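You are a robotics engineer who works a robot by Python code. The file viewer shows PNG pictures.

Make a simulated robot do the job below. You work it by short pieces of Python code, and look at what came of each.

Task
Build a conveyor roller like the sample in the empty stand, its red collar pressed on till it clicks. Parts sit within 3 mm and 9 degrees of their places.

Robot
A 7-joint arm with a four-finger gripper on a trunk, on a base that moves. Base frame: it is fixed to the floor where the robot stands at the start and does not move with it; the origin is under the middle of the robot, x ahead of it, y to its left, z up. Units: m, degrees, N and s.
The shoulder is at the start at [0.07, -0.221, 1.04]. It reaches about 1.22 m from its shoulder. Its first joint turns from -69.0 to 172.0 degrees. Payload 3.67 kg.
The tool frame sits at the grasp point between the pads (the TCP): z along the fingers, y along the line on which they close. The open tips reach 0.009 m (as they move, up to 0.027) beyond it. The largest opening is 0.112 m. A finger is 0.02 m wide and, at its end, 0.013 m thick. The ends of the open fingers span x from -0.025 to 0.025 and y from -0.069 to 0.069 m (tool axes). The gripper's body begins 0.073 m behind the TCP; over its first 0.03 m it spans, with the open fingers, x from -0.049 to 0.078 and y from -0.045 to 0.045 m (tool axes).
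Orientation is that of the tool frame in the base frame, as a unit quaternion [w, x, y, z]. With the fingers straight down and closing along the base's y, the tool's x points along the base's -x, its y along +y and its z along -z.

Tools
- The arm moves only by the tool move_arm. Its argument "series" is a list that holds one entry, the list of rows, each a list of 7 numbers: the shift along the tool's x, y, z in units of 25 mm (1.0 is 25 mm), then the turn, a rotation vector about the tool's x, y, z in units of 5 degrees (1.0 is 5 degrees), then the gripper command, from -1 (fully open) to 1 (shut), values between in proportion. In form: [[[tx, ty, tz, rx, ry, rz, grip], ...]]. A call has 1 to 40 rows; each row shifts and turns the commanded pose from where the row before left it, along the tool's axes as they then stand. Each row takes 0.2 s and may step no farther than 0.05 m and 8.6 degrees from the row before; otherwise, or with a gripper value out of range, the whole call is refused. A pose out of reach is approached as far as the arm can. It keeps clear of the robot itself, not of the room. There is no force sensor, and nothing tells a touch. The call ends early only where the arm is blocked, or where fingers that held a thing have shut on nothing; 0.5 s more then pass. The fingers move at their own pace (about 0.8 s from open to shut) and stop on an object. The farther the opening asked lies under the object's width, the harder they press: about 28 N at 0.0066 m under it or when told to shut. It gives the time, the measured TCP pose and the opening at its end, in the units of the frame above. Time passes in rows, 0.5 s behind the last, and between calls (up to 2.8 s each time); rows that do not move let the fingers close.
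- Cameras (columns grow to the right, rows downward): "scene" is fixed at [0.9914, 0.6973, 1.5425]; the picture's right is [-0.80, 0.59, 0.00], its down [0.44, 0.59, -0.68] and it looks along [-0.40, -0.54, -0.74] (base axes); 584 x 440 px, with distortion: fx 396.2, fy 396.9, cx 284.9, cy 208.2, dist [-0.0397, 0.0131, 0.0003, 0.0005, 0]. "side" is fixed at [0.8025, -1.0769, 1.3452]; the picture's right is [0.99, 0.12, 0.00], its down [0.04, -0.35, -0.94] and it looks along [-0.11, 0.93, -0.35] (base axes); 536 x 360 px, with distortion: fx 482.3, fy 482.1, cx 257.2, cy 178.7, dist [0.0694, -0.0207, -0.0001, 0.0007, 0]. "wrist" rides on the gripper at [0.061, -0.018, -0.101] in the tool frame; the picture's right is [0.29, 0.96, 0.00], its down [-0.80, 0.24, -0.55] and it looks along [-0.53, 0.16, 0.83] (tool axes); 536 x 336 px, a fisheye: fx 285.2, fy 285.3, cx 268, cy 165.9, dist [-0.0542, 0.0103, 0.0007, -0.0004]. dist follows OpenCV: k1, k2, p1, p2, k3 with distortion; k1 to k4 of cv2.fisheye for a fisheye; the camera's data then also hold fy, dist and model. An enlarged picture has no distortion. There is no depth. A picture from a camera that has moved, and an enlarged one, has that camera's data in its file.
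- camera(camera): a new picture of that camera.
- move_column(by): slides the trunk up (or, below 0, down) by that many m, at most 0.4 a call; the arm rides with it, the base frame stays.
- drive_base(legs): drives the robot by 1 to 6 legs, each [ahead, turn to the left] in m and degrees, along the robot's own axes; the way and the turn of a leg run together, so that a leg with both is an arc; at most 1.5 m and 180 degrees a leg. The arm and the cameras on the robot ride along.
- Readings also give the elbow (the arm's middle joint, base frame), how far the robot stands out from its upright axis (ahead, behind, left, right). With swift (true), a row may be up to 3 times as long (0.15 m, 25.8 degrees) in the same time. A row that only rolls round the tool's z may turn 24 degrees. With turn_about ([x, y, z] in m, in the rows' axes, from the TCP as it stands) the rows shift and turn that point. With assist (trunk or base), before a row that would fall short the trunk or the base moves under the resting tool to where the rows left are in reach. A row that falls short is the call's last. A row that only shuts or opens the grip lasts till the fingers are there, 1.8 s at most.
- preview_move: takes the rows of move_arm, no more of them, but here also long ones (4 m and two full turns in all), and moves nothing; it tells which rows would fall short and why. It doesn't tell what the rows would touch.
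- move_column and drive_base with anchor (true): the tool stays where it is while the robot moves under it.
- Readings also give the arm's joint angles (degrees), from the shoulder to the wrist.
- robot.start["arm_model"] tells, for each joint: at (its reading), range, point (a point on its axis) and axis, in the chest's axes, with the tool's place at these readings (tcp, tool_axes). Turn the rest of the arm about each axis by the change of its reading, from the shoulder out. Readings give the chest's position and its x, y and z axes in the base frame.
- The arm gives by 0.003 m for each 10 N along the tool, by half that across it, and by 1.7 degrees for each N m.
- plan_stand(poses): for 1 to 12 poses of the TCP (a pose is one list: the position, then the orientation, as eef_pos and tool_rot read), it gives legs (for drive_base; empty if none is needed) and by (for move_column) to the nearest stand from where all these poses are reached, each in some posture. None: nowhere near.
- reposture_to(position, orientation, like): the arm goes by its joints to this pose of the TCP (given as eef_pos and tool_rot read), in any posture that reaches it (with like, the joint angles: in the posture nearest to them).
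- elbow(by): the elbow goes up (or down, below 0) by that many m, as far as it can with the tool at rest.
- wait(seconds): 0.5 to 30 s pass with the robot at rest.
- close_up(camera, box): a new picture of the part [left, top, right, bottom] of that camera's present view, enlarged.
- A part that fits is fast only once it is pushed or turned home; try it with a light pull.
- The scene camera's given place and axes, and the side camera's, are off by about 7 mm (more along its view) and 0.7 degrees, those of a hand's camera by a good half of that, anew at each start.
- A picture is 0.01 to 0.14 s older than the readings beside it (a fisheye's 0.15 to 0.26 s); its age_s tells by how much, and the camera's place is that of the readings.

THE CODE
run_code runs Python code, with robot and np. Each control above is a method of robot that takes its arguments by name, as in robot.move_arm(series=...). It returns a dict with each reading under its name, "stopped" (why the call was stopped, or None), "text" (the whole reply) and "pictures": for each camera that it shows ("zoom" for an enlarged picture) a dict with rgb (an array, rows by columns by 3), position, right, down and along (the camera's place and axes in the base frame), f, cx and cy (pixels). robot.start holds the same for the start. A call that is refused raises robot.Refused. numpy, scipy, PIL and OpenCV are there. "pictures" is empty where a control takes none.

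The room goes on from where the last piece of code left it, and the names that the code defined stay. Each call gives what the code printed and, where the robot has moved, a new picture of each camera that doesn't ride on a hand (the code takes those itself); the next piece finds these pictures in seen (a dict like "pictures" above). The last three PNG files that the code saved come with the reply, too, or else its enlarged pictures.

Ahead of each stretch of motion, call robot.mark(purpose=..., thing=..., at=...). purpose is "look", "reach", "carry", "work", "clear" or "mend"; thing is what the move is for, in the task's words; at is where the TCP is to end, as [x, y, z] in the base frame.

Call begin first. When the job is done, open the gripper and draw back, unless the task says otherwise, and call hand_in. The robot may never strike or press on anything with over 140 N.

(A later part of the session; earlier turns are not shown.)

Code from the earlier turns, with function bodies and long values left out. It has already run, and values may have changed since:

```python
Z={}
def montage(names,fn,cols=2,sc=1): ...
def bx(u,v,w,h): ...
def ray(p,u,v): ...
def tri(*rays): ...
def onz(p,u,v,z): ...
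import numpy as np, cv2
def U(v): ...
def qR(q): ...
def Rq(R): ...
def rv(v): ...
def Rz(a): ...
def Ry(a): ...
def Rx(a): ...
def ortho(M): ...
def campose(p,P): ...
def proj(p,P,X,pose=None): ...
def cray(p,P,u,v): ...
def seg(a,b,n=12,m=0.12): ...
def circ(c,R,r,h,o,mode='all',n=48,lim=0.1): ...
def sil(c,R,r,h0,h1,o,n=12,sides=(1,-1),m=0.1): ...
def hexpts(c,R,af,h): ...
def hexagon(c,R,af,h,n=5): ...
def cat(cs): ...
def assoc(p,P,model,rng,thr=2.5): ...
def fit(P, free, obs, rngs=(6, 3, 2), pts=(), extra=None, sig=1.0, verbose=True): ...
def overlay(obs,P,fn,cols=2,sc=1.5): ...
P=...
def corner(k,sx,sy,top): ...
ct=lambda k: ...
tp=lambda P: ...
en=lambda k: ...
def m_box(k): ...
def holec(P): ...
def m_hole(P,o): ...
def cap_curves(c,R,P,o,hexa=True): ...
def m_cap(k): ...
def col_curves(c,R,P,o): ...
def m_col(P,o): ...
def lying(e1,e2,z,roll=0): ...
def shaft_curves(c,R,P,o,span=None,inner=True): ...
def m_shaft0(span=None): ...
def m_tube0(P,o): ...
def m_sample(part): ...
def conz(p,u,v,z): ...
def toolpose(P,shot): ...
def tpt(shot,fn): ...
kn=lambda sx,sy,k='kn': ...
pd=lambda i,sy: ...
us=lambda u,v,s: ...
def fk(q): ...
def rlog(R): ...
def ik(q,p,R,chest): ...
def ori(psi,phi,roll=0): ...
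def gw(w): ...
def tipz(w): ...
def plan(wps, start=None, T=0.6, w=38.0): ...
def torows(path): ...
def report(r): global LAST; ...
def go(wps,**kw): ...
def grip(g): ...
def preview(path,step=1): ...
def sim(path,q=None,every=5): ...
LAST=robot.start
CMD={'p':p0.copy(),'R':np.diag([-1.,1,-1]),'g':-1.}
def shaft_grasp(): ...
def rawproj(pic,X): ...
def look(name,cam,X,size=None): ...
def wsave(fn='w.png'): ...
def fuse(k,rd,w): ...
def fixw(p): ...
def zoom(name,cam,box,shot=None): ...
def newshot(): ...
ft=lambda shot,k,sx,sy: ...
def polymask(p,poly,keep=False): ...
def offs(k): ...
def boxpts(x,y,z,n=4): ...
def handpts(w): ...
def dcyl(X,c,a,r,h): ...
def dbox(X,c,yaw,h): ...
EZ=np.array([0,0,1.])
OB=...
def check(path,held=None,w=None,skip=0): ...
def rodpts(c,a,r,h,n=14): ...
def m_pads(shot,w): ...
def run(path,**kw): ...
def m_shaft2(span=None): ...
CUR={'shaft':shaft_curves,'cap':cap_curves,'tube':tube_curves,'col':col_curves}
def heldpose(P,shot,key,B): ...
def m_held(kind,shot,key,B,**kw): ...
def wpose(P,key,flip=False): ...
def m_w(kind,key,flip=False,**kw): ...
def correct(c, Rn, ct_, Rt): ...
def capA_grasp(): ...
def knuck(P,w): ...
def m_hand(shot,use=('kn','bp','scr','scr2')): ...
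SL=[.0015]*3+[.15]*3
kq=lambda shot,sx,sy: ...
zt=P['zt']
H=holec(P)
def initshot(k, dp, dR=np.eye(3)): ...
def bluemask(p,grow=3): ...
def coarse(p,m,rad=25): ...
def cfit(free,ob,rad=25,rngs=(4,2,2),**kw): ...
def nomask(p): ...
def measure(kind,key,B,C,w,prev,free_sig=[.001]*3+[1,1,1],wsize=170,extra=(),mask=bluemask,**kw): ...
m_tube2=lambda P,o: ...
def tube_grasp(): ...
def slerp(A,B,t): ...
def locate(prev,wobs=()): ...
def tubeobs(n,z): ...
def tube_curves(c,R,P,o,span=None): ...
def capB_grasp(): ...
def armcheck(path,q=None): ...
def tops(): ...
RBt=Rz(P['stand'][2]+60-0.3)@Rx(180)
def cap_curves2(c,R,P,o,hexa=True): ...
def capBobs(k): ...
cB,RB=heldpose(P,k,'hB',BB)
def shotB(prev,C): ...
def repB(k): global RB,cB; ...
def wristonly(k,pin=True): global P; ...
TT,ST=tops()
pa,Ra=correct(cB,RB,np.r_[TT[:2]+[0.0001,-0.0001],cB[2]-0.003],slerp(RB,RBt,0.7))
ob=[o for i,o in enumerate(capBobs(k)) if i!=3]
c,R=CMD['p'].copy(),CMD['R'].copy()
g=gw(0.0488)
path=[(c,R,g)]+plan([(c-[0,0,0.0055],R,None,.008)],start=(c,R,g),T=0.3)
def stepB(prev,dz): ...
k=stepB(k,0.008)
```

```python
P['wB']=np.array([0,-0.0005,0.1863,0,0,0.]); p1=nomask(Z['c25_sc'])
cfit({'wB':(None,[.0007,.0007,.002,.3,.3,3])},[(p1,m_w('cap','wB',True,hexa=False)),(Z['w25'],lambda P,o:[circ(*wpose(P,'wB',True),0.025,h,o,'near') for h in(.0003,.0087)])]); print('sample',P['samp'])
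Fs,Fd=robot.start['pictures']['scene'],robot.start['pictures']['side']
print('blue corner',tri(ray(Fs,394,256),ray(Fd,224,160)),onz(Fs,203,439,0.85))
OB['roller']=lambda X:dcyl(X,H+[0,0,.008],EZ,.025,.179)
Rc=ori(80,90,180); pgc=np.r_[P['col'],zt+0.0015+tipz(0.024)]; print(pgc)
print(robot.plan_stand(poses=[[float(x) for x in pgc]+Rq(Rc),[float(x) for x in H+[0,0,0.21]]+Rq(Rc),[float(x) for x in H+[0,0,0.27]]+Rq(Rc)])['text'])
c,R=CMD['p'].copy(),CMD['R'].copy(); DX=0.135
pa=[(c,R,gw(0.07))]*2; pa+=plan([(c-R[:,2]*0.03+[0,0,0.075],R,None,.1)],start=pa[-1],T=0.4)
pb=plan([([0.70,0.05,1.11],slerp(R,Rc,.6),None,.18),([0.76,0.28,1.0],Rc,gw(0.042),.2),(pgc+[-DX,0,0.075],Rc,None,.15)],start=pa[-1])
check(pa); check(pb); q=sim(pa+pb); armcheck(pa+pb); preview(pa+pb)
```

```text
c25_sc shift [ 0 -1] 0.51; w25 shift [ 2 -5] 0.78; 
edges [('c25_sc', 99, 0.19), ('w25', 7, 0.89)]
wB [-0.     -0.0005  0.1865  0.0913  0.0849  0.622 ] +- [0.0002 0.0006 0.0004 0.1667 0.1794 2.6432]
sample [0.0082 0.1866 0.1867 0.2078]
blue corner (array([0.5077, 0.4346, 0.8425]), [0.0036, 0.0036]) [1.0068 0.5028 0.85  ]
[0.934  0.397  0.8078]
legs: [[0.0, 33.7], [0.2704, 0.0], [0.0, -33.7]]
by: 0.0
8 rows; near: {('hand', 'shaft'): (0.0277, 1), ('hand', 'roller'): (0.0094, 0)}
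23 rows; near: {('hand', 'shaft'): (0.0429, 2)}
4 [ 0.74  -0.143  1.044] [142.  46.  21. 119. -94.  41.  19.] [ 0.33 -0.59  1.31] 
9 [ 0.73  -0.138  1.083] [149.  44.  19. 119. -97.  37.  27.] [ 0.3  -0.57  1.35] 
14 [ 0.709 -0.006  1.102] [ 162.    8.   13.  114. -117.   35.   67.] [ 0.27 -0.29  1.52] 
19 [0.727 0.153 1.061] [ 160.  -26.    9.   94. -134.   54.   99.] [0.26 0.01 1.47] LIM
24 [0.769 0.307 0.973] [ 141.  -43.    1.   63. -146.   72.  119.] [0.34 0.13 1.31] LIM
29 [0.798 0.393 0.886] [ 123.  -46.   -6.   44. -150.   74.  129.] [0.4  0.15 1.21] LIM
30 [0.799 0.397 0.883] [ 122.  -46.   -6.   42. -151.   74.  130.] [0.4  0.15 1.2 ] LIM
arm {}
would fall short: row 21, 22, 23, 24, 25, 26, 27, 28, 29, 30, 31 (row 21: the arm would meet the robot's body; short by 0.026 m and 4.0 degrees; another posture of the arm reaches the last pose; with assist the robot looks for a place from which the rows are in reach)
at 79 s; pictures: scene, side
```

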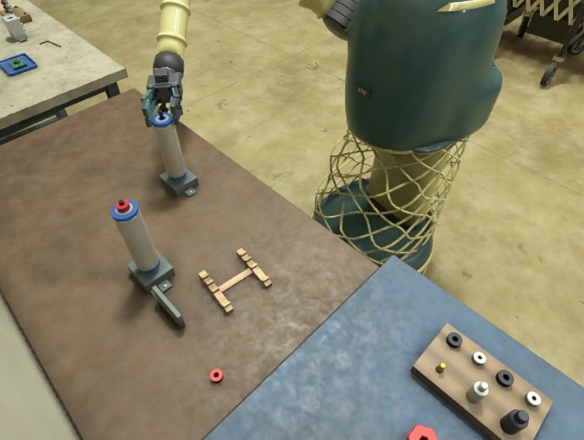

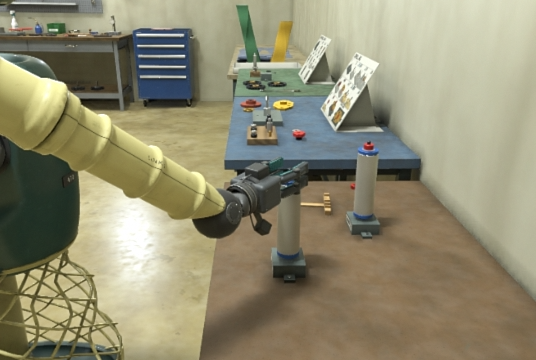

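```python
def ik(q,p,R,chest,C=None):
    C=ortho(np.array(LAST['chest axes']).T) if C is None else C
    q=np.array(q,float); p=C.T@(p-chest); R=C.T@R
    for it in range(40):
        pp,RR,ax,pt=fk(q); e=np.r_[p-pp,np.radians(rlog(R@RR.T))]
        if np.linalg.norm(e)<1e-5: break
        J=np.r_[np.cross(ax,pp-pt).T,ax.T]; d=np.degrees(J.T@np.linalg.solve(J@J.T+1e-5*np.eye(6),e)); q+=d*min(1,15/abs(d).max())
    return q,C@pt[3]+chest
TURN=32; ch=np.array(LAST['chest position'])
pa=[(c,R,gw(0.07))]*2; pa+=plan([(c-R[:,2]*0.02+[0,0,0.05],R,None,.09),(c+[-0.055,-0.01,0.115],R,gw(0.042),.14)],start=pa[-1],T=0.5)
check(pa); qa=sim(pa)
turn=[(Rz(a)@pa[-1][0],Rz(a)@pa[-1][1],pa[-1][2]) for a in np.linspace(0,TURN,33)]; check(turn); print(turn[-1][0])
Rc=ori(80,90,180); phc=pgc+[0,0,0.08]
qb,el=ik([110,28,35,50,-35,-70,0],phc,Rc,ch,Rz(TURN)); print(qb,el)
jp=[]
for t in np.linspace(0,1,21):
    pp,RR,_,pt=fk(qa+(qb-qa)*t); jp.append((Rz(TURN)@pp+ch,Rz(TURN)@RR,gw(0.042)))
OB['blue']=lambda X:dbox(X,np.array([0.508,0.435,0.85])+Rz(7.9)@[0.4,0.5,-.03],7.9,[.4,.5,.03])
check(jp); print(np.array([p for p,_,_ in jp[::2]]))
q=qb
for p in [pgc,pgc+[-.02,-.02,.12],[0.82,0.15,1.08],H+[0,0,.28],H+[0,0,.21]]:
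    q,el=ik(q,np.array(p),Rc,ch,Rz(TURN)); print(np.round(q),el)
```

```text
11 rows; near: {('hand', 'shaft'): (0.027, 5), ('hand', 'roller'): (0.0094, 0)}
4 [ 0.743 -0.138  1.032] [140.  46.  21. 118. -93.  42.  18.] [ 0.34 -0.58  1.3 ] 
9 [ 0.695 -0.14   1.118] [153.  48.  19. 124. -93.  37.  24.] [ 0.26 -0.6   1.34] 
10 [ 0.692 -0.139  1.122] [154.  48.  19. 125. -93.  36.  24.] [ 0.26 -0.6   1.34] 
33 rows; near: {('hand', 'roller'): (0.0404, 10), ('hand', 'shaft'): (0.037, 10)}
[0.6611 0.2487 1.1218]
[112.0395  12.076   40.804   49.882  -43.5542 -74.8958 -26.4825] [0.6339 0.0339 1.2088]
21 rows; near: {('hand', 'sample'): (0.0274, 8)}
[[0.6608 0.2488 1.1219]
 [0.7449 0.2726 1.0914]
 [0.8199 0.2882 1.0631]
 [0.883  0.2988 1.0369]
 [0.9324 0.3072 1.0124]
 [0.9671 0.3158 0.9891]
 [0.987  0.3263 0.9665]
 [0.9923 0.3398 0.9444]
 [0.9841 0.3564 0.9233]
 [0.964  0.3758 0.904 ]
 [0.934  0.397  0.8878]]
[108.  12.  40.  51. -45. -70. -26.] [0.6436 0.04   1.1707]
[117.  15.  40.  57. -44. -75. -24.] [0.6286 0.0025 1.2499]
[145.  36.  34.  90. -47. -78. -20.] [ 0.5618 -0.249   1.3786]
[174.  62.  18. 109. -60. -90. -23.] [ 0.4688 -0.5052  1.2886]
[172.  65.  15. 113. -65. -86. -21.] [ 0.4806 -0.5137  1.2603]
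at 79 s; pictures: none, as the robot has not moved
```

```python
def clear_all(q,ch_,C,w=0.042):
    pp,RR,_,pt=fk(q); p=C@pp+ch_; R=C@RR; X=p+handpts(w)@R.T; sh,el,wr=[C@pt[i]+ch_ for i in(1,3,5)]; t=np.linspace(0,1,10)[:,None]
    A=np.r_[wr+t*(el-wr),el+t*(sh-el)]
    return min(min(float(OB[n](X).min()),float(OB[n](A).min()-0.07)) for n in['sample','shaft','roller','blue','plate']),p
res=[]
for TURN,DX in [(0,0.15),(0,0.2),(20,0),(24,0),(28,0),(12,0.09)]:
  for pre in (0,1):
    R1=ori(40,30,180) if pre else R
    pa=[(c,R,gw(0.07))]*2; pa+=plan([(c-R[:,2]*0.02+[0,0,0.055],R,None,.09),(c+[-0.04,0.02,0.115],R1,gw(0.042),.14)],start=pa[-1],T=0.5)
    qa=np.array(LAST['joint angles'])
    for p,Rr,g in pa: qa,_=ik(qa,p,Rr,ch)
    C=Rz(TURN); ch2=ch+Rz(TURN/2)@[DX,0,0]
    d0=min(clear_all(qa,ch+(ch2-ch)*t,Rz(TURN*t))[0] for t in np.linspace(0,1,12))
    for q3 in (45,65,85):
        qb,el=ik([105,15,q3,40,-50,-70,0],phc,Rc,ch2,C)
        L=[clear_all(qa+(qb-qa)*t,ch2,C) for t in np.linspace(0,1,16)]; ln=np.linalg.norm(np.diff([l[1] for l in L],axis=0),axis=1).sum()
        q=qb; d2=1; qs=[]
        for p,Rr,g in plan([(pgc,Rc,None,.2),(pgc+[-.03,-.02,.12],Rc,None,.3),([0.78,0.15,1.08],Rc,None,.3),(H+[0,0,.28],Rc,None,.3)],start=(phc,Rc,0)):
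            q,el=ik(q,p,Rr,ch2,C); qs.append(q); d2=min(d2,clear_all(q,ch2,C)[0]) if p[1]>-0.05 else d2
        print(TURN,DX,pre,q3,'qa',np.round(qa),'qb',np.round(qb),'clr %.3f %.3f %.3f len %.2f'%(d0,min(l[0] for l in L),d2,ln),'end',np.round(q))
```

```text
0 0.15 0 45 qa [150.  45.  23. 123. -88.  36.  21.] qb [109. -22.  61.  47. -51. -79. -20.] clr 0.056 0.045 0.059 len 0.75 end [141.  39.  60. 114. -53. -82. -18.]
0 0.15 0 65 qa [150.  45.  23. 123. -88.  36.  21.] qb [107. -21.  66.  47. -58. -81. -19.] clr 0.056 0.046 0.059 len 0.74 end [135.  41.  68. 114. -57. -86. -15.]
0 0.15 0 85 qa [150.  45.  23. 123. -88.  36.  21.] qb [104. -20.  72.  47. -65. -83. -17.] clr 0.056 0.045 0.059 len 0.73 end [127.  43.  77. 114. -60. -91. -12.]
0 0.15 1 45 qa [165.  30.  19. 125. -65.   4.  24.] qb [109. -22.  61.  47. -51. -79. -20.] clr 0.070 0.028 0.059 len 0.67 end [141.  39.  60. 114. -53. -82. -18.]
0 0.15 1 65 qa [165.  30.  19. 125. -65.   4.  24.] qb [107. -21.  66.  47. -58. -81. -19.] clr 0.070 0.026 0.059 len 0.66 end [135.  41.  68. 114. -57. -86. -15.]
0 0.15 1 85 qa [165.  30.  19. 125. -65.   4.  24.] qb [104. -20.  72.  47. -65. -83. -17.] clr 0.070 0.023 0.059 len 0.66 end [127.  43.  77. 114. -60. -91. -12.]
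0 0.2 0 45 qa [150.  45.  23. 123. -88.  36.  21.] qb [113. -19.  62.  58. -51. -75. -14.] clr 0.056 0.046 0.059 len 0.72 end [143.  41.  61. 120. -52. -82. -14.]
0 0.2 0 65 qa [150.  45.  23. 123. -88.  36.  21.] qb [110. -18.  67.  58. -58. -77. -12.] clr 0.056 0.046 0.059 len 0.71 end [136.  44.  70. 120. -56. -86. -11.]
0 0.2 0 85 qa [150.  45.  23. 123. -88.  36.  21.] qb [107. -17.  73.  58. -64. -81. -10.] clr 0.056 0.045 0.059 len 0.70 end [129.  45.  79. 120. -59. -91.  -8.]
0 0.2 1 45 qa [165.  30.  19. 125. -65.   4.  24.] qb [113. -19.  62.  58. -51. -75. -14.] clr 0.070 0.029 0.059 len 0.64 end [143.  41.  61. 120. -52. -82. -14.]
0 0.2 1 65 qa [165.  30.  19. 125. -65.   4.  24.] qb [110. -18.  67.  58. -58. -77. -12.] clr 0.070 0.027 0.059 len 0.64 end [136.  44.  70. 120. -56. -86. -11.]
0 0.2 1 85 qa [165.  30.  19. 125. -65.   4.  24.] qb [107. -17.  73.  58. -64. -81. -10.] clr 0.070 0.026 0.059 len 0.63 end [129.  45.  79. 120. -59. -91.  -8.]
20 0 0 45 qa [150.  45.  23. 123. -88.  36.  21.] qb [103.  -5.  53.  29. -50. -84. -32.] clr 0.033 0.004 0.059 len 0.60 end [149.  54.  43. 104. -59. -88. -24.]
20 0 0 65 qa [150.  45.  23. 123. -88.  36.  21.] qb [101.  -4.  61.  29. -58. -86. -31.] clr 0.033 0.014 0.059 len 0.59 end [141.  58.  55. 104. -64. -94. -21.]
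20 0 0 85 qa [150.  45.  23. 123. -88.  36.  21.] qb [ 99.  -3.  69.  29. -67. -88. -30.] clr 0.033 0.028 0.059 len 0.58 end [131.  60.  68. 104. -68. -99. -18.]
20 0 1 45 qa [165.  30.  19. 125. -65.   4.  24.] qb [103.  -5.  53.  29. -50. -84. -32.] clr 0.071 0.063 0.059 len 0.52 end [149.  54.  43. 104. -59. -88. -24.]
20 0 1 65 qa [165.  30.  19. 125. -65.   4.  24.] qb [101.  -4.  61.  29. -58. -86. -31.] clr 0.071 0.063 0.059 len 0.53 end [141.  58.  55. 104. -64. -94. -21.]
20 0 1 85 qa [165.  30.  19. 125. -65.   4.  24.] qb [ 99.  -3.  69.  29. -67. -88. -30.] clr 0.071 0.063 0.059 len 0.54 end [131.  60.  68. 104. -68. -99. -18.]
24 0 0 45 qa [150.  45.  23. 123. -88.  36.  21.] qb [106.   2.  52.  38. -50. -81. -29.] clr 0.035 0.006 0.059 len 0.54 end [153.  59.  40. 106. -61. -91. -22.]
24 0 0 65 qa [150.  45.  23. 123. -88.  36.  21.] qb [103.   4.  60.  38. -59. -84. -27.] clr 0.035 0.021 0.059 len 0.53 end [144.  63.  53. 106. -65. -97. -19.]
24 0 0 85 qa [150.  45.  23. 123. -88.  36.  21.] qb [101.   5.  69.  38. -67. -86. -26.] clr 0.035 0.040 0.059 len 0.52 end [ 133.   66.   67.  106.  -69. -102.  -17.]
24 0 1 45 qa [165.  30.  19. 125. -65.   4.  24.] qb [106.   2.  52.  38. -50. -81. -29.] clr 0.071 0.063 0.059 len 0.48 end [153.  59.  40. 106. -61. -91. -22.]
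24 0 1 65 qa [165.  30.  19. 125. -65.   4.  24.] qb [103.   4.  60.  38. -59. -84. -27.] clr 0.071 0.063 0.059 len 0.48 end [144.  63.  53. 106. -65. -97. -19.]
24 0 1 85 qa [165.  30.  19. 125. -65.   4.  24.] qb [101.   5.  69.  38. -67. -86. -26.] clr 0.071 0.063 0.059 len 0.49 end [ 133.   66.   67.  106.  -69. -102.  -17.]
28 0 0 45 qa [150.  45.  23. 123. -88.  36.  21.] qb [108.   8.  50.  44. -51. -79. -26.] clr 0.033 0.034 0.059 len 0.49 end [159.  64.  37. 108. -63. -94. -20.]
28 0 0 65 qa [150.  45.  23. 123. -88.  36.  21.] qb [105.  10.  59.  44. -59. -82. -24.] clr 0.033 0.051 0.059 len 0.48 end [ 147.   69.   52.  108.  -67. -100.  -18.]
28 0 0 85 qa [150.  45.  23. 123. -88.  36.  21.] qb [102.  12.  68.  44. -68. -85. -23.] clr 0.033 0.063 0.059 len 0.48 end [ 135.   71.   67.  108.  -70. -105.  -16.]
28 0 1 45 qa [165.  30.  19. 125. -65.   4.  24.] qb [108.   8.  50.  44. -51. -79. -26.] clr 0.071 0.063 0.059 len 0.44 end [159.  64.  37. 108. -63. -94. -20.]
28 0 1 65 qa [165.  30.  19. 125. -65.   4.  24.] qb [105.  10.  59.  44. -59. -82. -24.] clr 0.071 0.063 0.059 len 0.45 end [ 147.   69.   52.  108.  -67. -100.  -18.]
28 0 1 85 qa [165.  30.  19. 125. -65.   4.  24.] qb [102.  12.  68.  44. -68. -85. -23.] clr 0.071 0.063 0.059 len 0.46 end [ 135.   71.   67.  108.  -70. -105.  -16.]
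12 0.09 0 45 qa [150.  45.  23. 123. -88.  36.  21.] qb [109.  -8.  56.  49. -51. -78. -22.] clr 0.015 0.001 0.059 len 0.60 end [148.  50.  49. 112. -56. -85. -20.]
12 0.09 0 65 qa [150.  45.  23. 123. -88.  36.  21.] qb [106.  -6.  63.  49. -58. -80. -20.] clr 0.015 0.005 0.059 len 0.58 end [140.  53.  60. 112. -60. -91. -16.]
12 0.09 0 85 qa [150.  45.  23. 123. -88.  36.  21.] qb [103.  -5.  70.  49. -66. -84. -18.] clr 0.015 0.012 0.059 len 0.57 end [130.  56.  72. 112. -64. -96. -13.]
12 0.09 1 45 qa [165.  30.  19. 125. -65.   4.  24.] qb [109.  -8.  56.  49. -51. -78. -22.] clr 0.070 0.019 0.059 len 0.52 end [148.  50.  49. 112. -56. -85. -20.]
12 0.09 1 65 qa [165.  30.  19. 125. -65.   4.  24.] qb [106.  -6.  63.  49. -58. -80. -20.] clr 0.070 0.029 0.059 len 0.51 end [140.  53.  60. 112. -60. -91. -16.]
12 0.09 1 85 qa [165.  30.  19. 125. -65.   4.  24.] qb [103.  -5.  70.  49. -66. -84. -18.] clr 0.070 0.038 0.059 len 0.51 end [130.  56.  72. 112. -64. -96. -13.]
at 79 s; pictures: none, as the robot has not moved
```

```python
TURN=26; R1=ori(45,24,180)
pa=[(c,R,gw(0.07))]*2; pa+=plan([(c-R[:,2]*0.02+[0,0,0.055],R,None,.09),(c+[-0.045,0.02,0.108],R1,gw(0.042),.14)],start=pa[-1],T=0.5)
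o=check(pa); qa=sim(pa); preview(pa)
d0=min(clear_all(qa,ch,Rz(TURN*t))[0] for t in np.linspace(0,1,20)); print(d0); assert d0>0.05 and all(d>0.008 for d,i in o.values())
robot.mark(purpose='clear',thing='upper blue end cap',at=[float(x) for x in pa[-1][0]]); r=run(pa); assert not r['stopped']
robot.mark(purpose='reach',thing='red collar',at=[float(x) for x in pgc])
r=robot.drive_base(legs=[[0.0,TURN]]); LAST=r; print(r['text'])
ch=np.array(r['chest position']); C=ortho(np.array(r['chest axes']).T); qa=np.array(r['joint angles']); print(C@fk(qa)[0]+ch)
phc=pgc+[0,0,0.065]; qb,el=ik([105,15,65,40,-50,-70,0],phc,Rc,ch); print(qb,el)
L=[clear_all(qa+(qb-qa)*t,ch,C) for t in np.linspace(0,1,16)]; print(np.round([l[0] for l in L],3)); print(np.array([l[1] for l in L[::3]]))
```

```text
12 rows; near: {('hand', 'shaft'): (0.0277, 1), ('hand', 'roller'): (0.0094, 0)}
4 [ 0.742 -0.138  1.035] [140.  46.  21. 118. -93.  42.  18.] [ 0.33 -0.58  1.31] 
9 [ 0.709 -0.117  1.105] [160.  37.  18. 126. -73.  16.  19.] [ 0.25 -0.53  1.43] 
11 [ 0.702 -0.109  1.115] [163.  33.  18. 126. -69.  11.  21.] [ 0.23 -0.5   1.45] 
every row is in reach
0.06512291699351369
12 rows t 82.8 stopped None pos [0.7026, -0.1103, 1.1153] err mm [ 0.1 -0.9  0.5] rot err [ 0.01  0.03 -0.11] open 0.0439
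   q [164.0, 32.5, 17.3, 126.4, -70.2, 11.6, 23.1] elbow [0.2266, -0.4919, 1.4571] chest [-0.0001, -0.0006, 1.0413]
t: 85.1
eef_pos: [0.6784, 0.2132, 1.1163]
tool_rot: [0.442, -0.488, 0.683, 0.317]
opening: 0.0439
joint angles: [163.9, 32.7, 17.5, 126.4, -70.4, 11.4, 23.2]
elbow: [0.4209, -0.3402, 1.4549]
trunk travel left (down, up): [-0.489, 0.351]
robot x, y, heading: [0.0018, 0.0001, 26.8]
stands out: [0.751, 0.28, 0.3, 0.585]
chest position: [0.0, -0.0002, 1.0413]
chest axes: [[0.8957, 0.4447, -0.0001], [-0.4447, 0.8957, 0.0002], [0.0002, -0.0001, 1.0]]
[0.6773 0.2143 1.1165]
[103.6689   7.8091  59.0873  42.5227 -59.2613 -81.6094 -24.9276] [0.6346 0.0235 1.1458]
[0.194 0.192 0.168 0.145 0.126 0.116 0.112 0.114 0.119 0.127 0.136 0.123 0.101 0.08  0.066 0.062]
[[0.6773 0.2143 1.1165]
 [0.7947 0.2667 1.0951]
 [0.8793 0.3186 1.0652]
 [0.9298 0.3628 1.0194]
 [0.9474 0.3908 0.9544]
 [0.934  0.397  0.8728]]
at 85 s; pictures: scene, side
```

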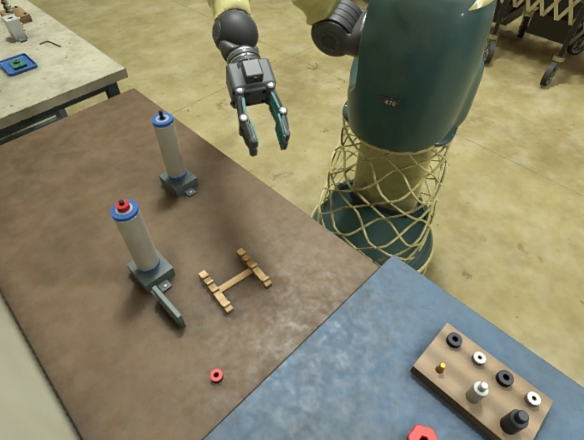

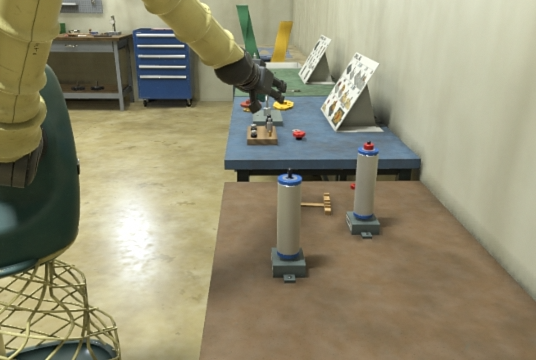

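```python
r=robot.reposture_to(position=[float(x) for x in phc],orientation=Rq(Rc),like=[float(x) for x in qb]); CMD['p'],CMD['R']=phc.copy(),Rc.copy(); report(r)
k=locate('shot13',[(np.r_[P['col'],zt+.007],70,m_col)]); wsave()
```

```text
t 89.6 stopped None pos [0.9348, 0.3967, 0.8741] err mm [ 0.8 -0.3  1.3] rot err [ 0.24 -0.1  -0.14] open 0.0439
   q [104.9, 7.3, 55.5, 42.9, -55.7, -80.1, -25.5] elbow [0.6332, 0.0252, 1.1563] chest [0.0001, -0.0002, 1.0418]
shot26 minus cmd (read, fk, cam): (array([ 0.8, -0.3,  1.3]), array([ 0.24, -0.1 , -0.14])) (array([ 0. , -0.1,  1. ]), array([ 0.26, -0.1 , -0.06])) (array([ 0.2, -2.1,  1.1]), array([ 0.17, -0.14, -0.17]))
g26_sc shift [1 5] 0.33; g26_sd shift [1 1] 0.47; w26_0 shift [25 -9] 0.57; 
edges [('g26_sc', 50, 0.41), ('g26_sd', 53, 0.52), ('w26_0', 87, 0.43)]
shot26 [ 0.0008  0.0021 -0.0003  0.0069 -0.4684  0.1303] +- [0.0001 0.0001 0.0001 0.036  0.034  0.0833]
offset [0.0018 0.0012 0.0008] [ 0.227  -0.5844  0.0031]
at 90 s; pictures: scene, side, a.png, w.png
```

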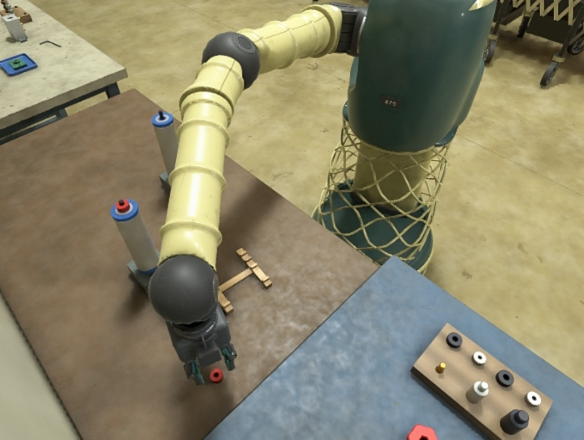

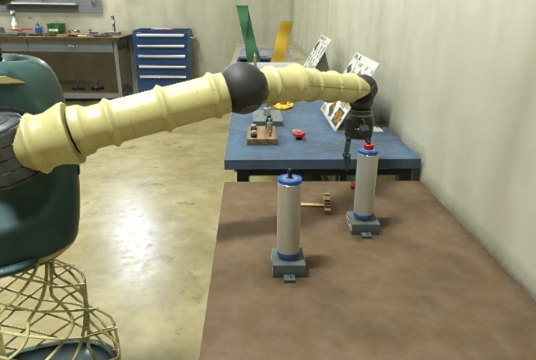

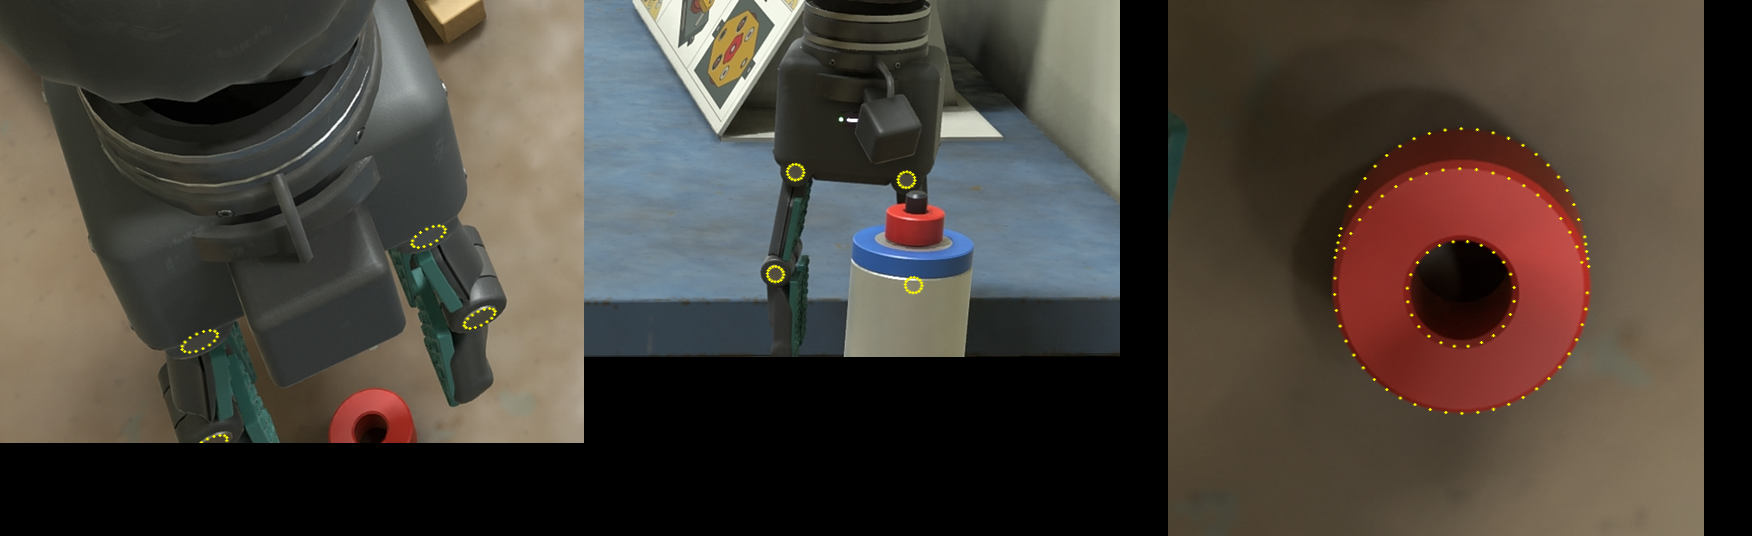

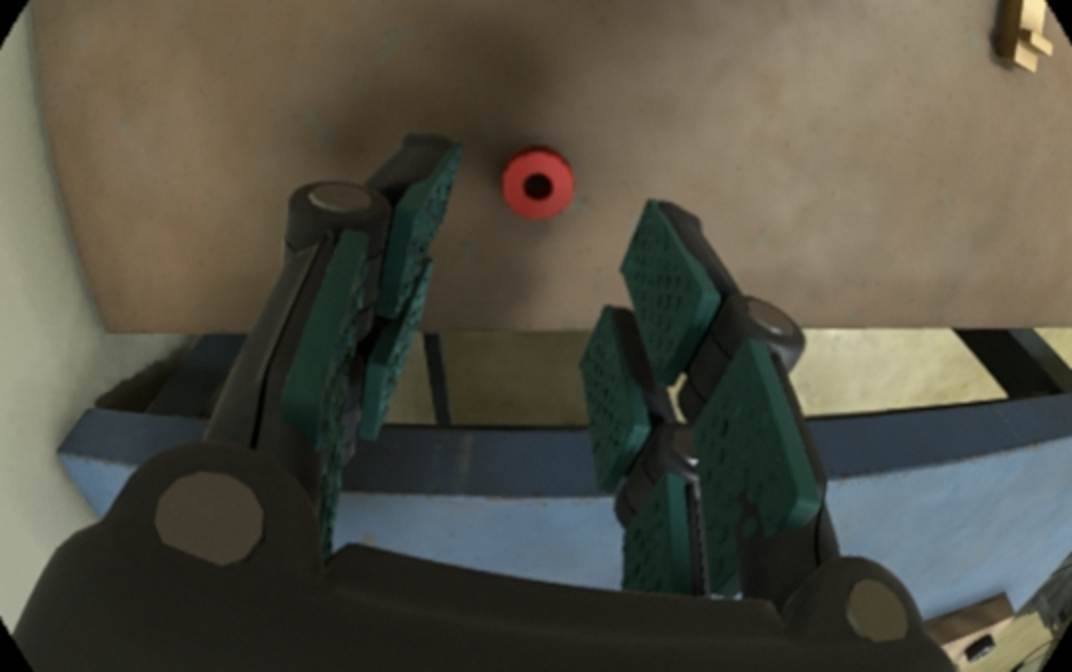

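```python
dp=np.array([0.0018,0.0008,0.0009]); dR=rv([0.22,-0.15,-0.1])
r=go([(pgc-dp+[0,0,.012],dR.T@Rc,gw(0.037),.07),(pgc-dp+[0,0,.0005],dR.T@Rc,None,.03)],T=0.4)
k=newshot(); P['w_'+k]=LAST['opening']; initshot(k,dp,dR)
BC=np.diag([1.,-1,-1]); P['hC']=np.array([0,0,0.029,0,0,0])
look('w27','wrist',CMD['p']+CMD['R']@[0,0,.022],110)
ob=[(Z['w27'],m_held('col',k,'hC',BC))]; cfit({'hC':(None,[.002,.002,.001,.2,.2,1e-3])},ob); 
look('c27_sc','scene',np.r_[P['col'],zt+.02]); look('c27_sd','side',np.r_[P['col'],zt+.02])
overlay(ob+[(Z[n],m_pads(k,LAST['opening'])) for n in['c27_sc','c27_sd']],P,'a.png',3,1)
```

```text
8 rows t 91.4 stopped None pos [0.9325, 0.3962, 0.8075] err mm [ 0.3 -0.   0.1] rot err [-0.    0.11 -0.24] open 0.0372
   q [101.2, 7.3, 54.9, 43.4, -57.2, -76.9, -24.9] elbow [0.6361, 0.0272, 1.1238] chest [0.0, -0.0001, 1.0415]
shot27 minus cmd (read, fk, cam): (array([ 0.3, -0. ,  0.1]), array([-0.  ,  0.11, -0.24])) (array([ 0. , -0.6,  0. ]), array([-0.14,  0.05, -0.18])) (array([-0. , -1.8,  0. ]), array([-0.09, -0.06, -0.31]))
w27 shift [-3 -6] 0.49; 
edges [('w27', 82, 0.46)]
hC [-0.0001 -0.0003  0.0303  0.0711 -0.0509 -0.    ] +- [0.0001 0.     0.0002 0.1613 0.1587 0.001 ]
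at 91 s; pictures: scene, side, a.png
```

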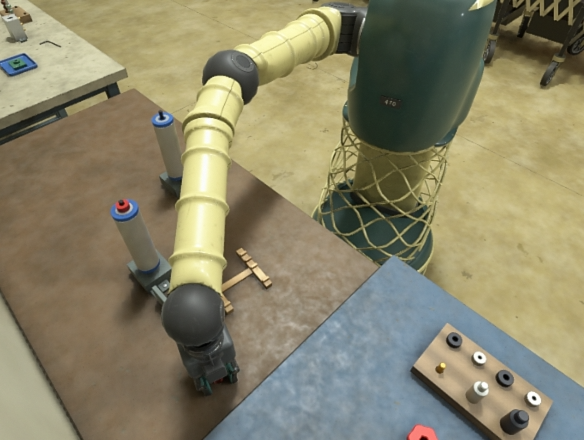

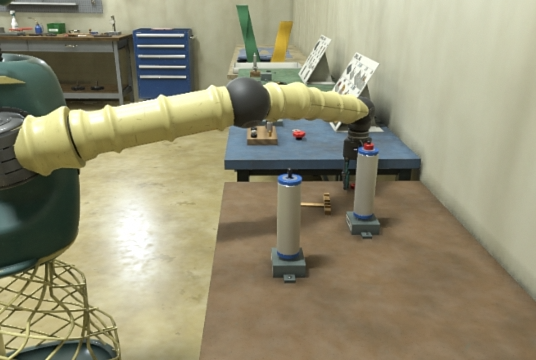

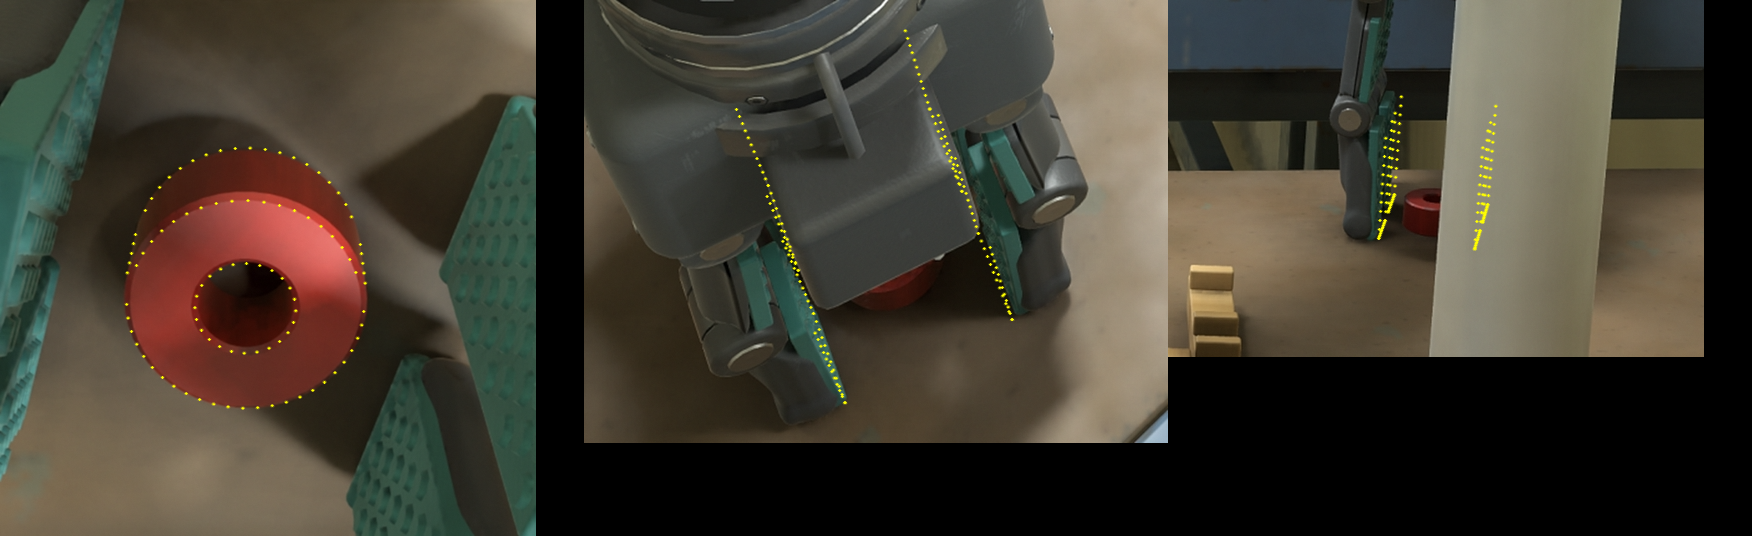

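```python
c=CMD['p']-[0,0,0.0012]; R=CMD['R'].copy()
r=run([(c,R,gw(0.03)),(c,R,gw(0.03)),(c,R,1.0),(c,R,1.0)])
k=newshot(); P['w_'+k]=LAST['opening']; initshot(k,dp,dR)
def col_curves(c,R,P,o):
    ro,h,ri,ch=P['col2']
    return sil(c,R,ro,0.0015,h-0.0015,o,5)+[circ(c,R,ro,ch,o,'near'),circ(c,R,ro,h-ch,o,'near'),circ(c,R,ri,h,o,n=24),circ(c,R,ro-ch,h,o)]
CUR['col']=col_curves; P['col2']=np.array([0.012,0.013,0.0053,0.0006]); P['hC']=np.array([0,0,0.029,0,0,0])
look('w28','wrist',CMD['p']+CMD['R']@[0,0,.022],110)
ob=[(Z['w28'],m_held('col',k,'hC',BC))]; cfit({'hC':(None,[.002,.002,.001,.3,.3,1e-3]),'col2':(None,[2e-5,.0003,.0003,.0002])},ob); overlay(ob,P,'a.png',1,1.5)
```

```text
4 rows t 92.4 stopped None pos [0.933, 0.3962, 0.8073] err mm [ 0.8 -0.   1.1] rot err [ 0.06 -0.14 -0.24] open 0.0209
   q [101.3, 7.4, 54.9, 43.6, -57.2, -76.6, -24.7] elbow [0.6383, 0.0289, 1.1201] chest [-0.0001, -0.0003, 1.0415]
shot28 minus cmd (read, fk, cam): (array([ 0.8, -0. ,  1.1]), array([ 0.06, -0.14, -0.24])) (array([ 0.4, -0.5,  2.2]), array([ 0.12, -0.11, -0.32])) (array([ 0.8, -1.3, -0.3]), array([ 0.07, -0.14, -0.38]))
w28 shift [-1  2] 0.41; 
edges [('w28', 102, 0.2)]
hC [-0.0001 -0.      0.0281 -0.0921 -0.4177  0.    ] +- [0.0002 0.0001 0.0004 0.2072 0.2284 0.001 ]
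col2 [0.012  0.0124 0.0054 0.0006] +- [0.     0.0002 0.     0.    ]
at 92 s; pictures: scene, side, a.png
```

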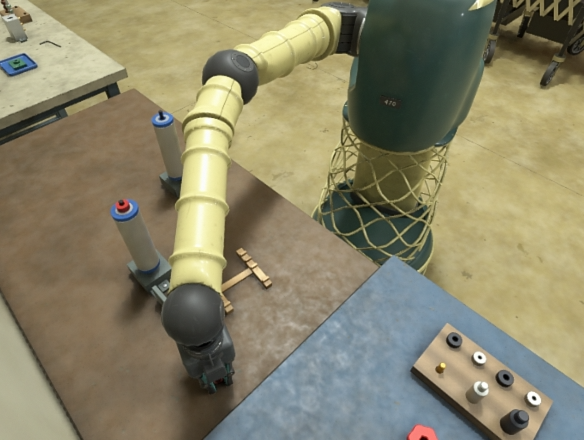

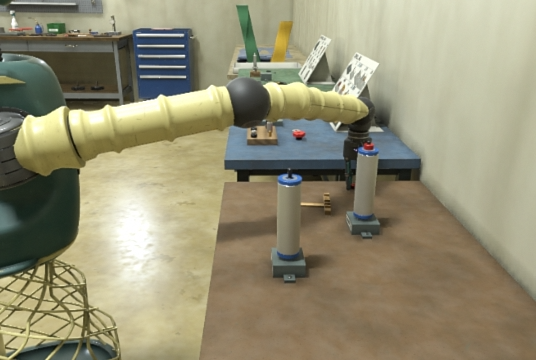

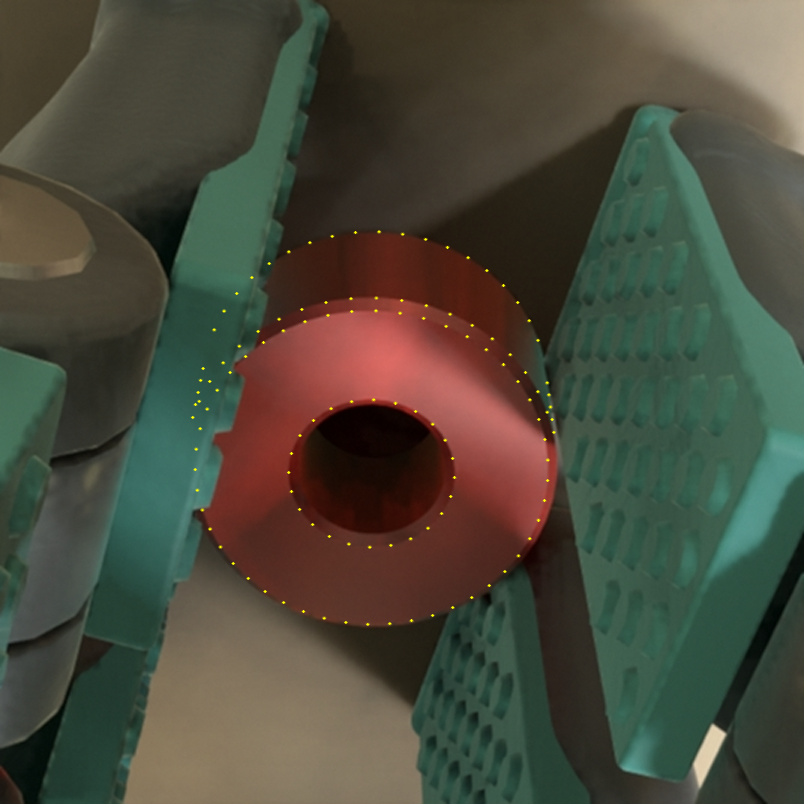

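```python
look('p28_sc','scene',H+[0,0,.195]); look('p28_sd','side',H+[0,0,.195])
ob=[(Z[n],m) for n in['p28_sc','p28_sd'] for m in(m_w('shaft','ws',span=[(0.2125,1)]),m_w('cap','wB',True,hexa=False))]
cfit({'ws':([0,0,-0.0238,0,0,0],[.0002,.0002,.0005,1,1,.01]),'wB':(None,[.001,.001,.001,.3,.3,.01])},ob); TT,ST=tops(); print('tip',ST-H)
dp2=np.array([0.0008,0.0005,0.0008]); php=ST+[0,0,0.007+P['hC'][2]]-dp2; c=CMD['p'].copy()
path=plan([(c+[0,0,0.04],CMD['R'],None,.08),([0.86,0.30,1.0],Rc,None,.18),([0.775,0.08,1.085],Rc,None,.2),(php+[0,0,0.03],Rc,None,.16),(php,Rc,None,.05)],T=0.7)
o=check(path,None,0.021,skip=3); sim(path); armcheck(path); pv=robot.preview_move(series=[torows(path)])['text']; print(pv)
assert all(d>0.008 for d,i in o.values()) and 'every row' in pv
robot.mark(purpose='carry',thing='red collar',at=[float(x) for x in php])
r=run(path)
def redmask(p,grow=3):
    im=p['rgb'].astype(int); m=((im[...,0]>im[...,1]*1.7+8)&(im[...,0]>im[...,2]*1.7)).astype(np.uint8)
    p['mask']=cv2.dilate(m,np.ones((2*grow+1,)*2,np.uint8))>0
def stepC(prev):
    global cC,RC
    k,cC,RC=measure('col','hC',BC,CMD['p']+CMD['R']@[0,0,.028],LAST['opening'],prev,free_sig=[.0003,.0003,.002,.5,.5,1e-3],wsize=150,extra=[m_w('cap','wB',True,hexa=False),m_w('shaft','ws',span=[(0.2125,1)])],mask=redmask)
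    print('collar bottom - tip',cC-ST,'over stand',cC[2]-H[2],'top over stand',cC[2]-H[2]+P['col2'][1],'tilt',np.degrees(RC[:2,2])); return k
k=stepC(k)
```

```text
p28_sc shift [0 0] 0.63; p28_sc shift [1 1] 0.57; p28_sd shift [0 5] 0.51; p28_sd shift [-1  0] 0.58; 
edges [('p28_sc', 22, 0.26), ('p28_sc', 102, 0.18), ('p28_sd', 14, 0.47), ('p28_sd', 96, 0.25)]
ws [-0.      0.     -0.0243  0.2222 -0.0471 -0.    ] +- [0.0002 0.0002 0.0002 0.0789 0.0552 0.01  ]
wB [-0.0002 -0.0002  0.1863  0.1045  0.0778  0.622 ] +- [0.     0.0001 0.     0.1142 0.1347 0.01  ]
tip [-0.0002 -0.0009  0.2072]
27 rows; near: {('hand', 'table'): (0.0399, 3), ('hand', 'shaft'): (0.0084, 26), ('hand', 'roller'): (0.0274, 26)}
4 [0.92  0.38  0.869] [106.  10.  55.  50. -57. -79. -23.] [ 0.64 -0.    1.17] 
9 [0.856 0.284 1.   ] [121.  23.  55.  73. -56. -81. -15.] [ 0.62 -0.13  1.28] 
14 [0.789 0.114 1.071] [135.  41.  53.  95. -58. -84. -13.] [ 0.58 -0.32  1.32] 
19 [ 0.761 -0.049  1.082] [145.  58.  49. 105. -63. -92. -16.] [ 0.52 -0.47  1.27] 
24 [ 0.754 -0.12   1.056] [149.  67.  46. 109. -67. -95. -19.] [ 0.5  -0.52  1.23] 
26 [ 0.754 -0.12   1.051] [148.  67.  46. 109. -67. -94. -19.] [ 0.5  -0.52  1.22] 
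arm {'sample': (0.1, 0)}
every row is in reach
27 rows t 98.3 stopped None pos [0.7543, -0.1202, 1.0494] err mm [ 0.6 -0.4 -1.3] rot err [-0.16  0.01 -0.14] open 0.0209
   q [148.7, 66.5, 45.3, 109.5, -67.3, -94.1, -18.5] elbow [0.4971, -0.5217, 1.2269] chest [0.0002, -0.0006, 1.042]
shot29 minus cmd (read, fk, cam): (array([ 0.6, -0.4, -1.3]), array([-0.16,  0.01, -0.14])) (array([-0.3,  0.2,  0. ]), array([-0.2 ,  0.14, -0.02])) (array([-0.5, -3.4, -0.7]), array([-0.23,  0.1 , -0.22]))
w29 shift [0 0] 0.43; c29_sc shift [ 1 -1] 0.4; c29_sd shift [-4  5] 0.33; g29_sc shift [-1  1] 0.39; g29_sd shift [-2  2] 0.58; 
edges [('w29', 97, 0.21), ('c29_sc', 83, 0.23), ('c29_sd', 67, 0.3), ('g29_sc', 49, 0.69), ('g29_sd', 52, 0.78)]
shot29 [ 0.0012  0.0008  0.0011 -0.0559 -0.0222 -0.0238] +- [0.0002 0.0001 0.0001 0.0802 0.0626 0.1114]
hC [-0.0002 -0.      0.0284 -0.0167 -0.4347  0.    ] +- [0.0001 0.0001 0.0001 0.2471 0.1758 0.001 ]
offset [ 0.0012 -0.0007  0.0004] [-0.2542  0.0625 -0.1598]
collar bottom - tip [ 0.0004 -0.0011  0.0063] over stand 0.21348965835478728 top over stand 0.2258855803369777 tilt [ 0.0026 -0.1767]
at 98 s; pictures: scene, side, a.png
```

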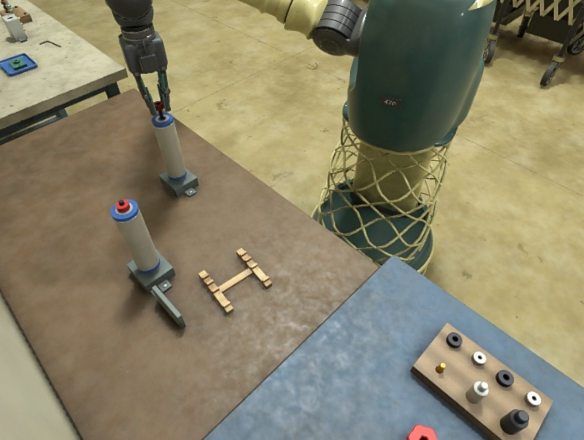

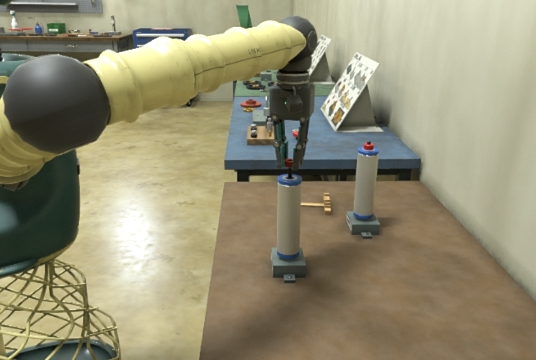

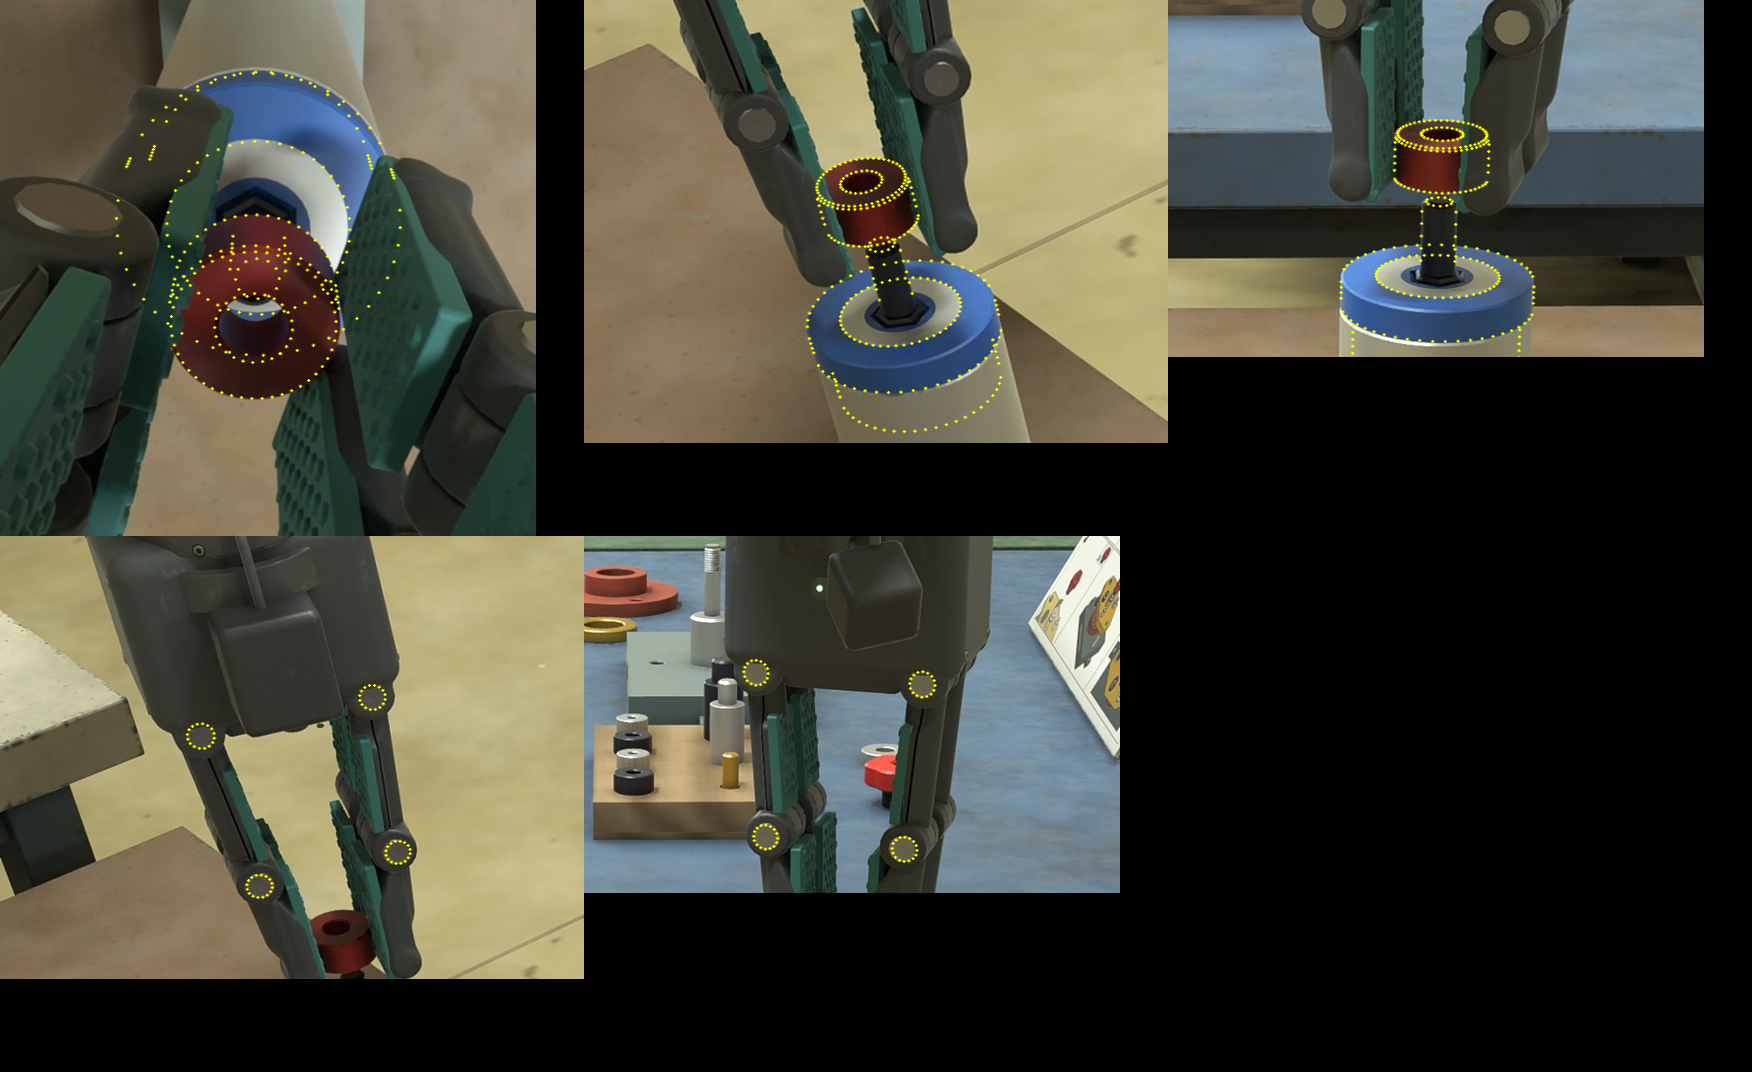

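```python
P['sc']=np.array([0,0,0.1873]); m_sc=lambda P,o:col_curves(np.r_[P['sstand'][:2],H[2]]+P['sc'],np.eye(3),P,o)
fit(P,{'sc':(None,.002)},[(Z['sc_top'],m_sc),(Z['sd_top'],m_sc)],rngs=(3,2))
ST=H+[-0.0002,-0.0003,0.2077]; SEAT=P['sc'][2]
pa,Ra=correct(cC,RC,ST+[0,0,0.002],RC)
robot.mark(purpose='work',thing='red collar',at=[float(x) for x in pa-[0,0,0.2097-SEAT]])
r=go([(pa,Ra,None,.01),(pa-[0,0,0.006],Ra,None,.012),(pa-[0,0,0.2097-SEAT],Ra,None,.02)],T=0.4)
k=stepC(k)
```

```text
edges [('sc_top', 120, 0.23), ('sd_top', 112, 0.18)]
sc [0.     0.0001 0.1874] +- [0. 0. 0.]
11 rows t 100.6 stopped None pos [0.7534, -0.1199, 1.0254] err mm [ 0.1 -1.8  0.8] rot err [-0.16  0.01 -0.14] open 0.0209
   q [147.0, 67.4, 45.3, 110.7, -68.8, -92.6, -17.8] elbow [0.5004, -0.5242, 1.2115] chest [-0.0003, -0.0005, 1.0412]
shot30 minus cmd (read, fk, cam): (array([ 0.1, -1.8,  0.8]), array([-0.16,  0.01, -0.14])) (array([-0.6, -0.3,  2.2]), array([-0.08,  0.13, -0.16])) (array([-0.6, -3.7,  0.2]), array([-0.3 ,  0.04, -0.2 ]))
w30 shift [0 0] 0.4; c30_sc shift [ 0 -4] 0.29; c30_sd shift [-1 -3] 0.21; g30_sc shift [-1 -2] 0.44; g30_sd shift [-1 -3] 0.51; 
edges [('w30', 96, 0.25), ('c30_sc', 71, 0.21), ('c30_sd', 57, 0.23), ('g30_sc', 51, 0.93), ('g30_sd', 51, 0.78)]
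shot30 [ 0.0014  0.0012  0.0005 -0.0887  0.0324 -0.0136] +- [0.0002 0.0001 0.0001 0.0815 0.0715 0.121 ]
hC [-0.0003 -0.      0.0284 -0.0604 -0.5155  0.    ] +- [0.0001 0.0001 0.0001 0.2483 0.196  0.001 ]
offset [ 0.0009 -0.0011  0.0014] [-0.2806  0.0919 -0.1828]
collar bottom - tip [-0.0003 -0.0003 -0.0194] over stand 0.18826575849168536 top over stand 0.20066168047387578 tilt [ 0.0607 -0.2376]
at 101 s; pictures: scene, side, a.png
```

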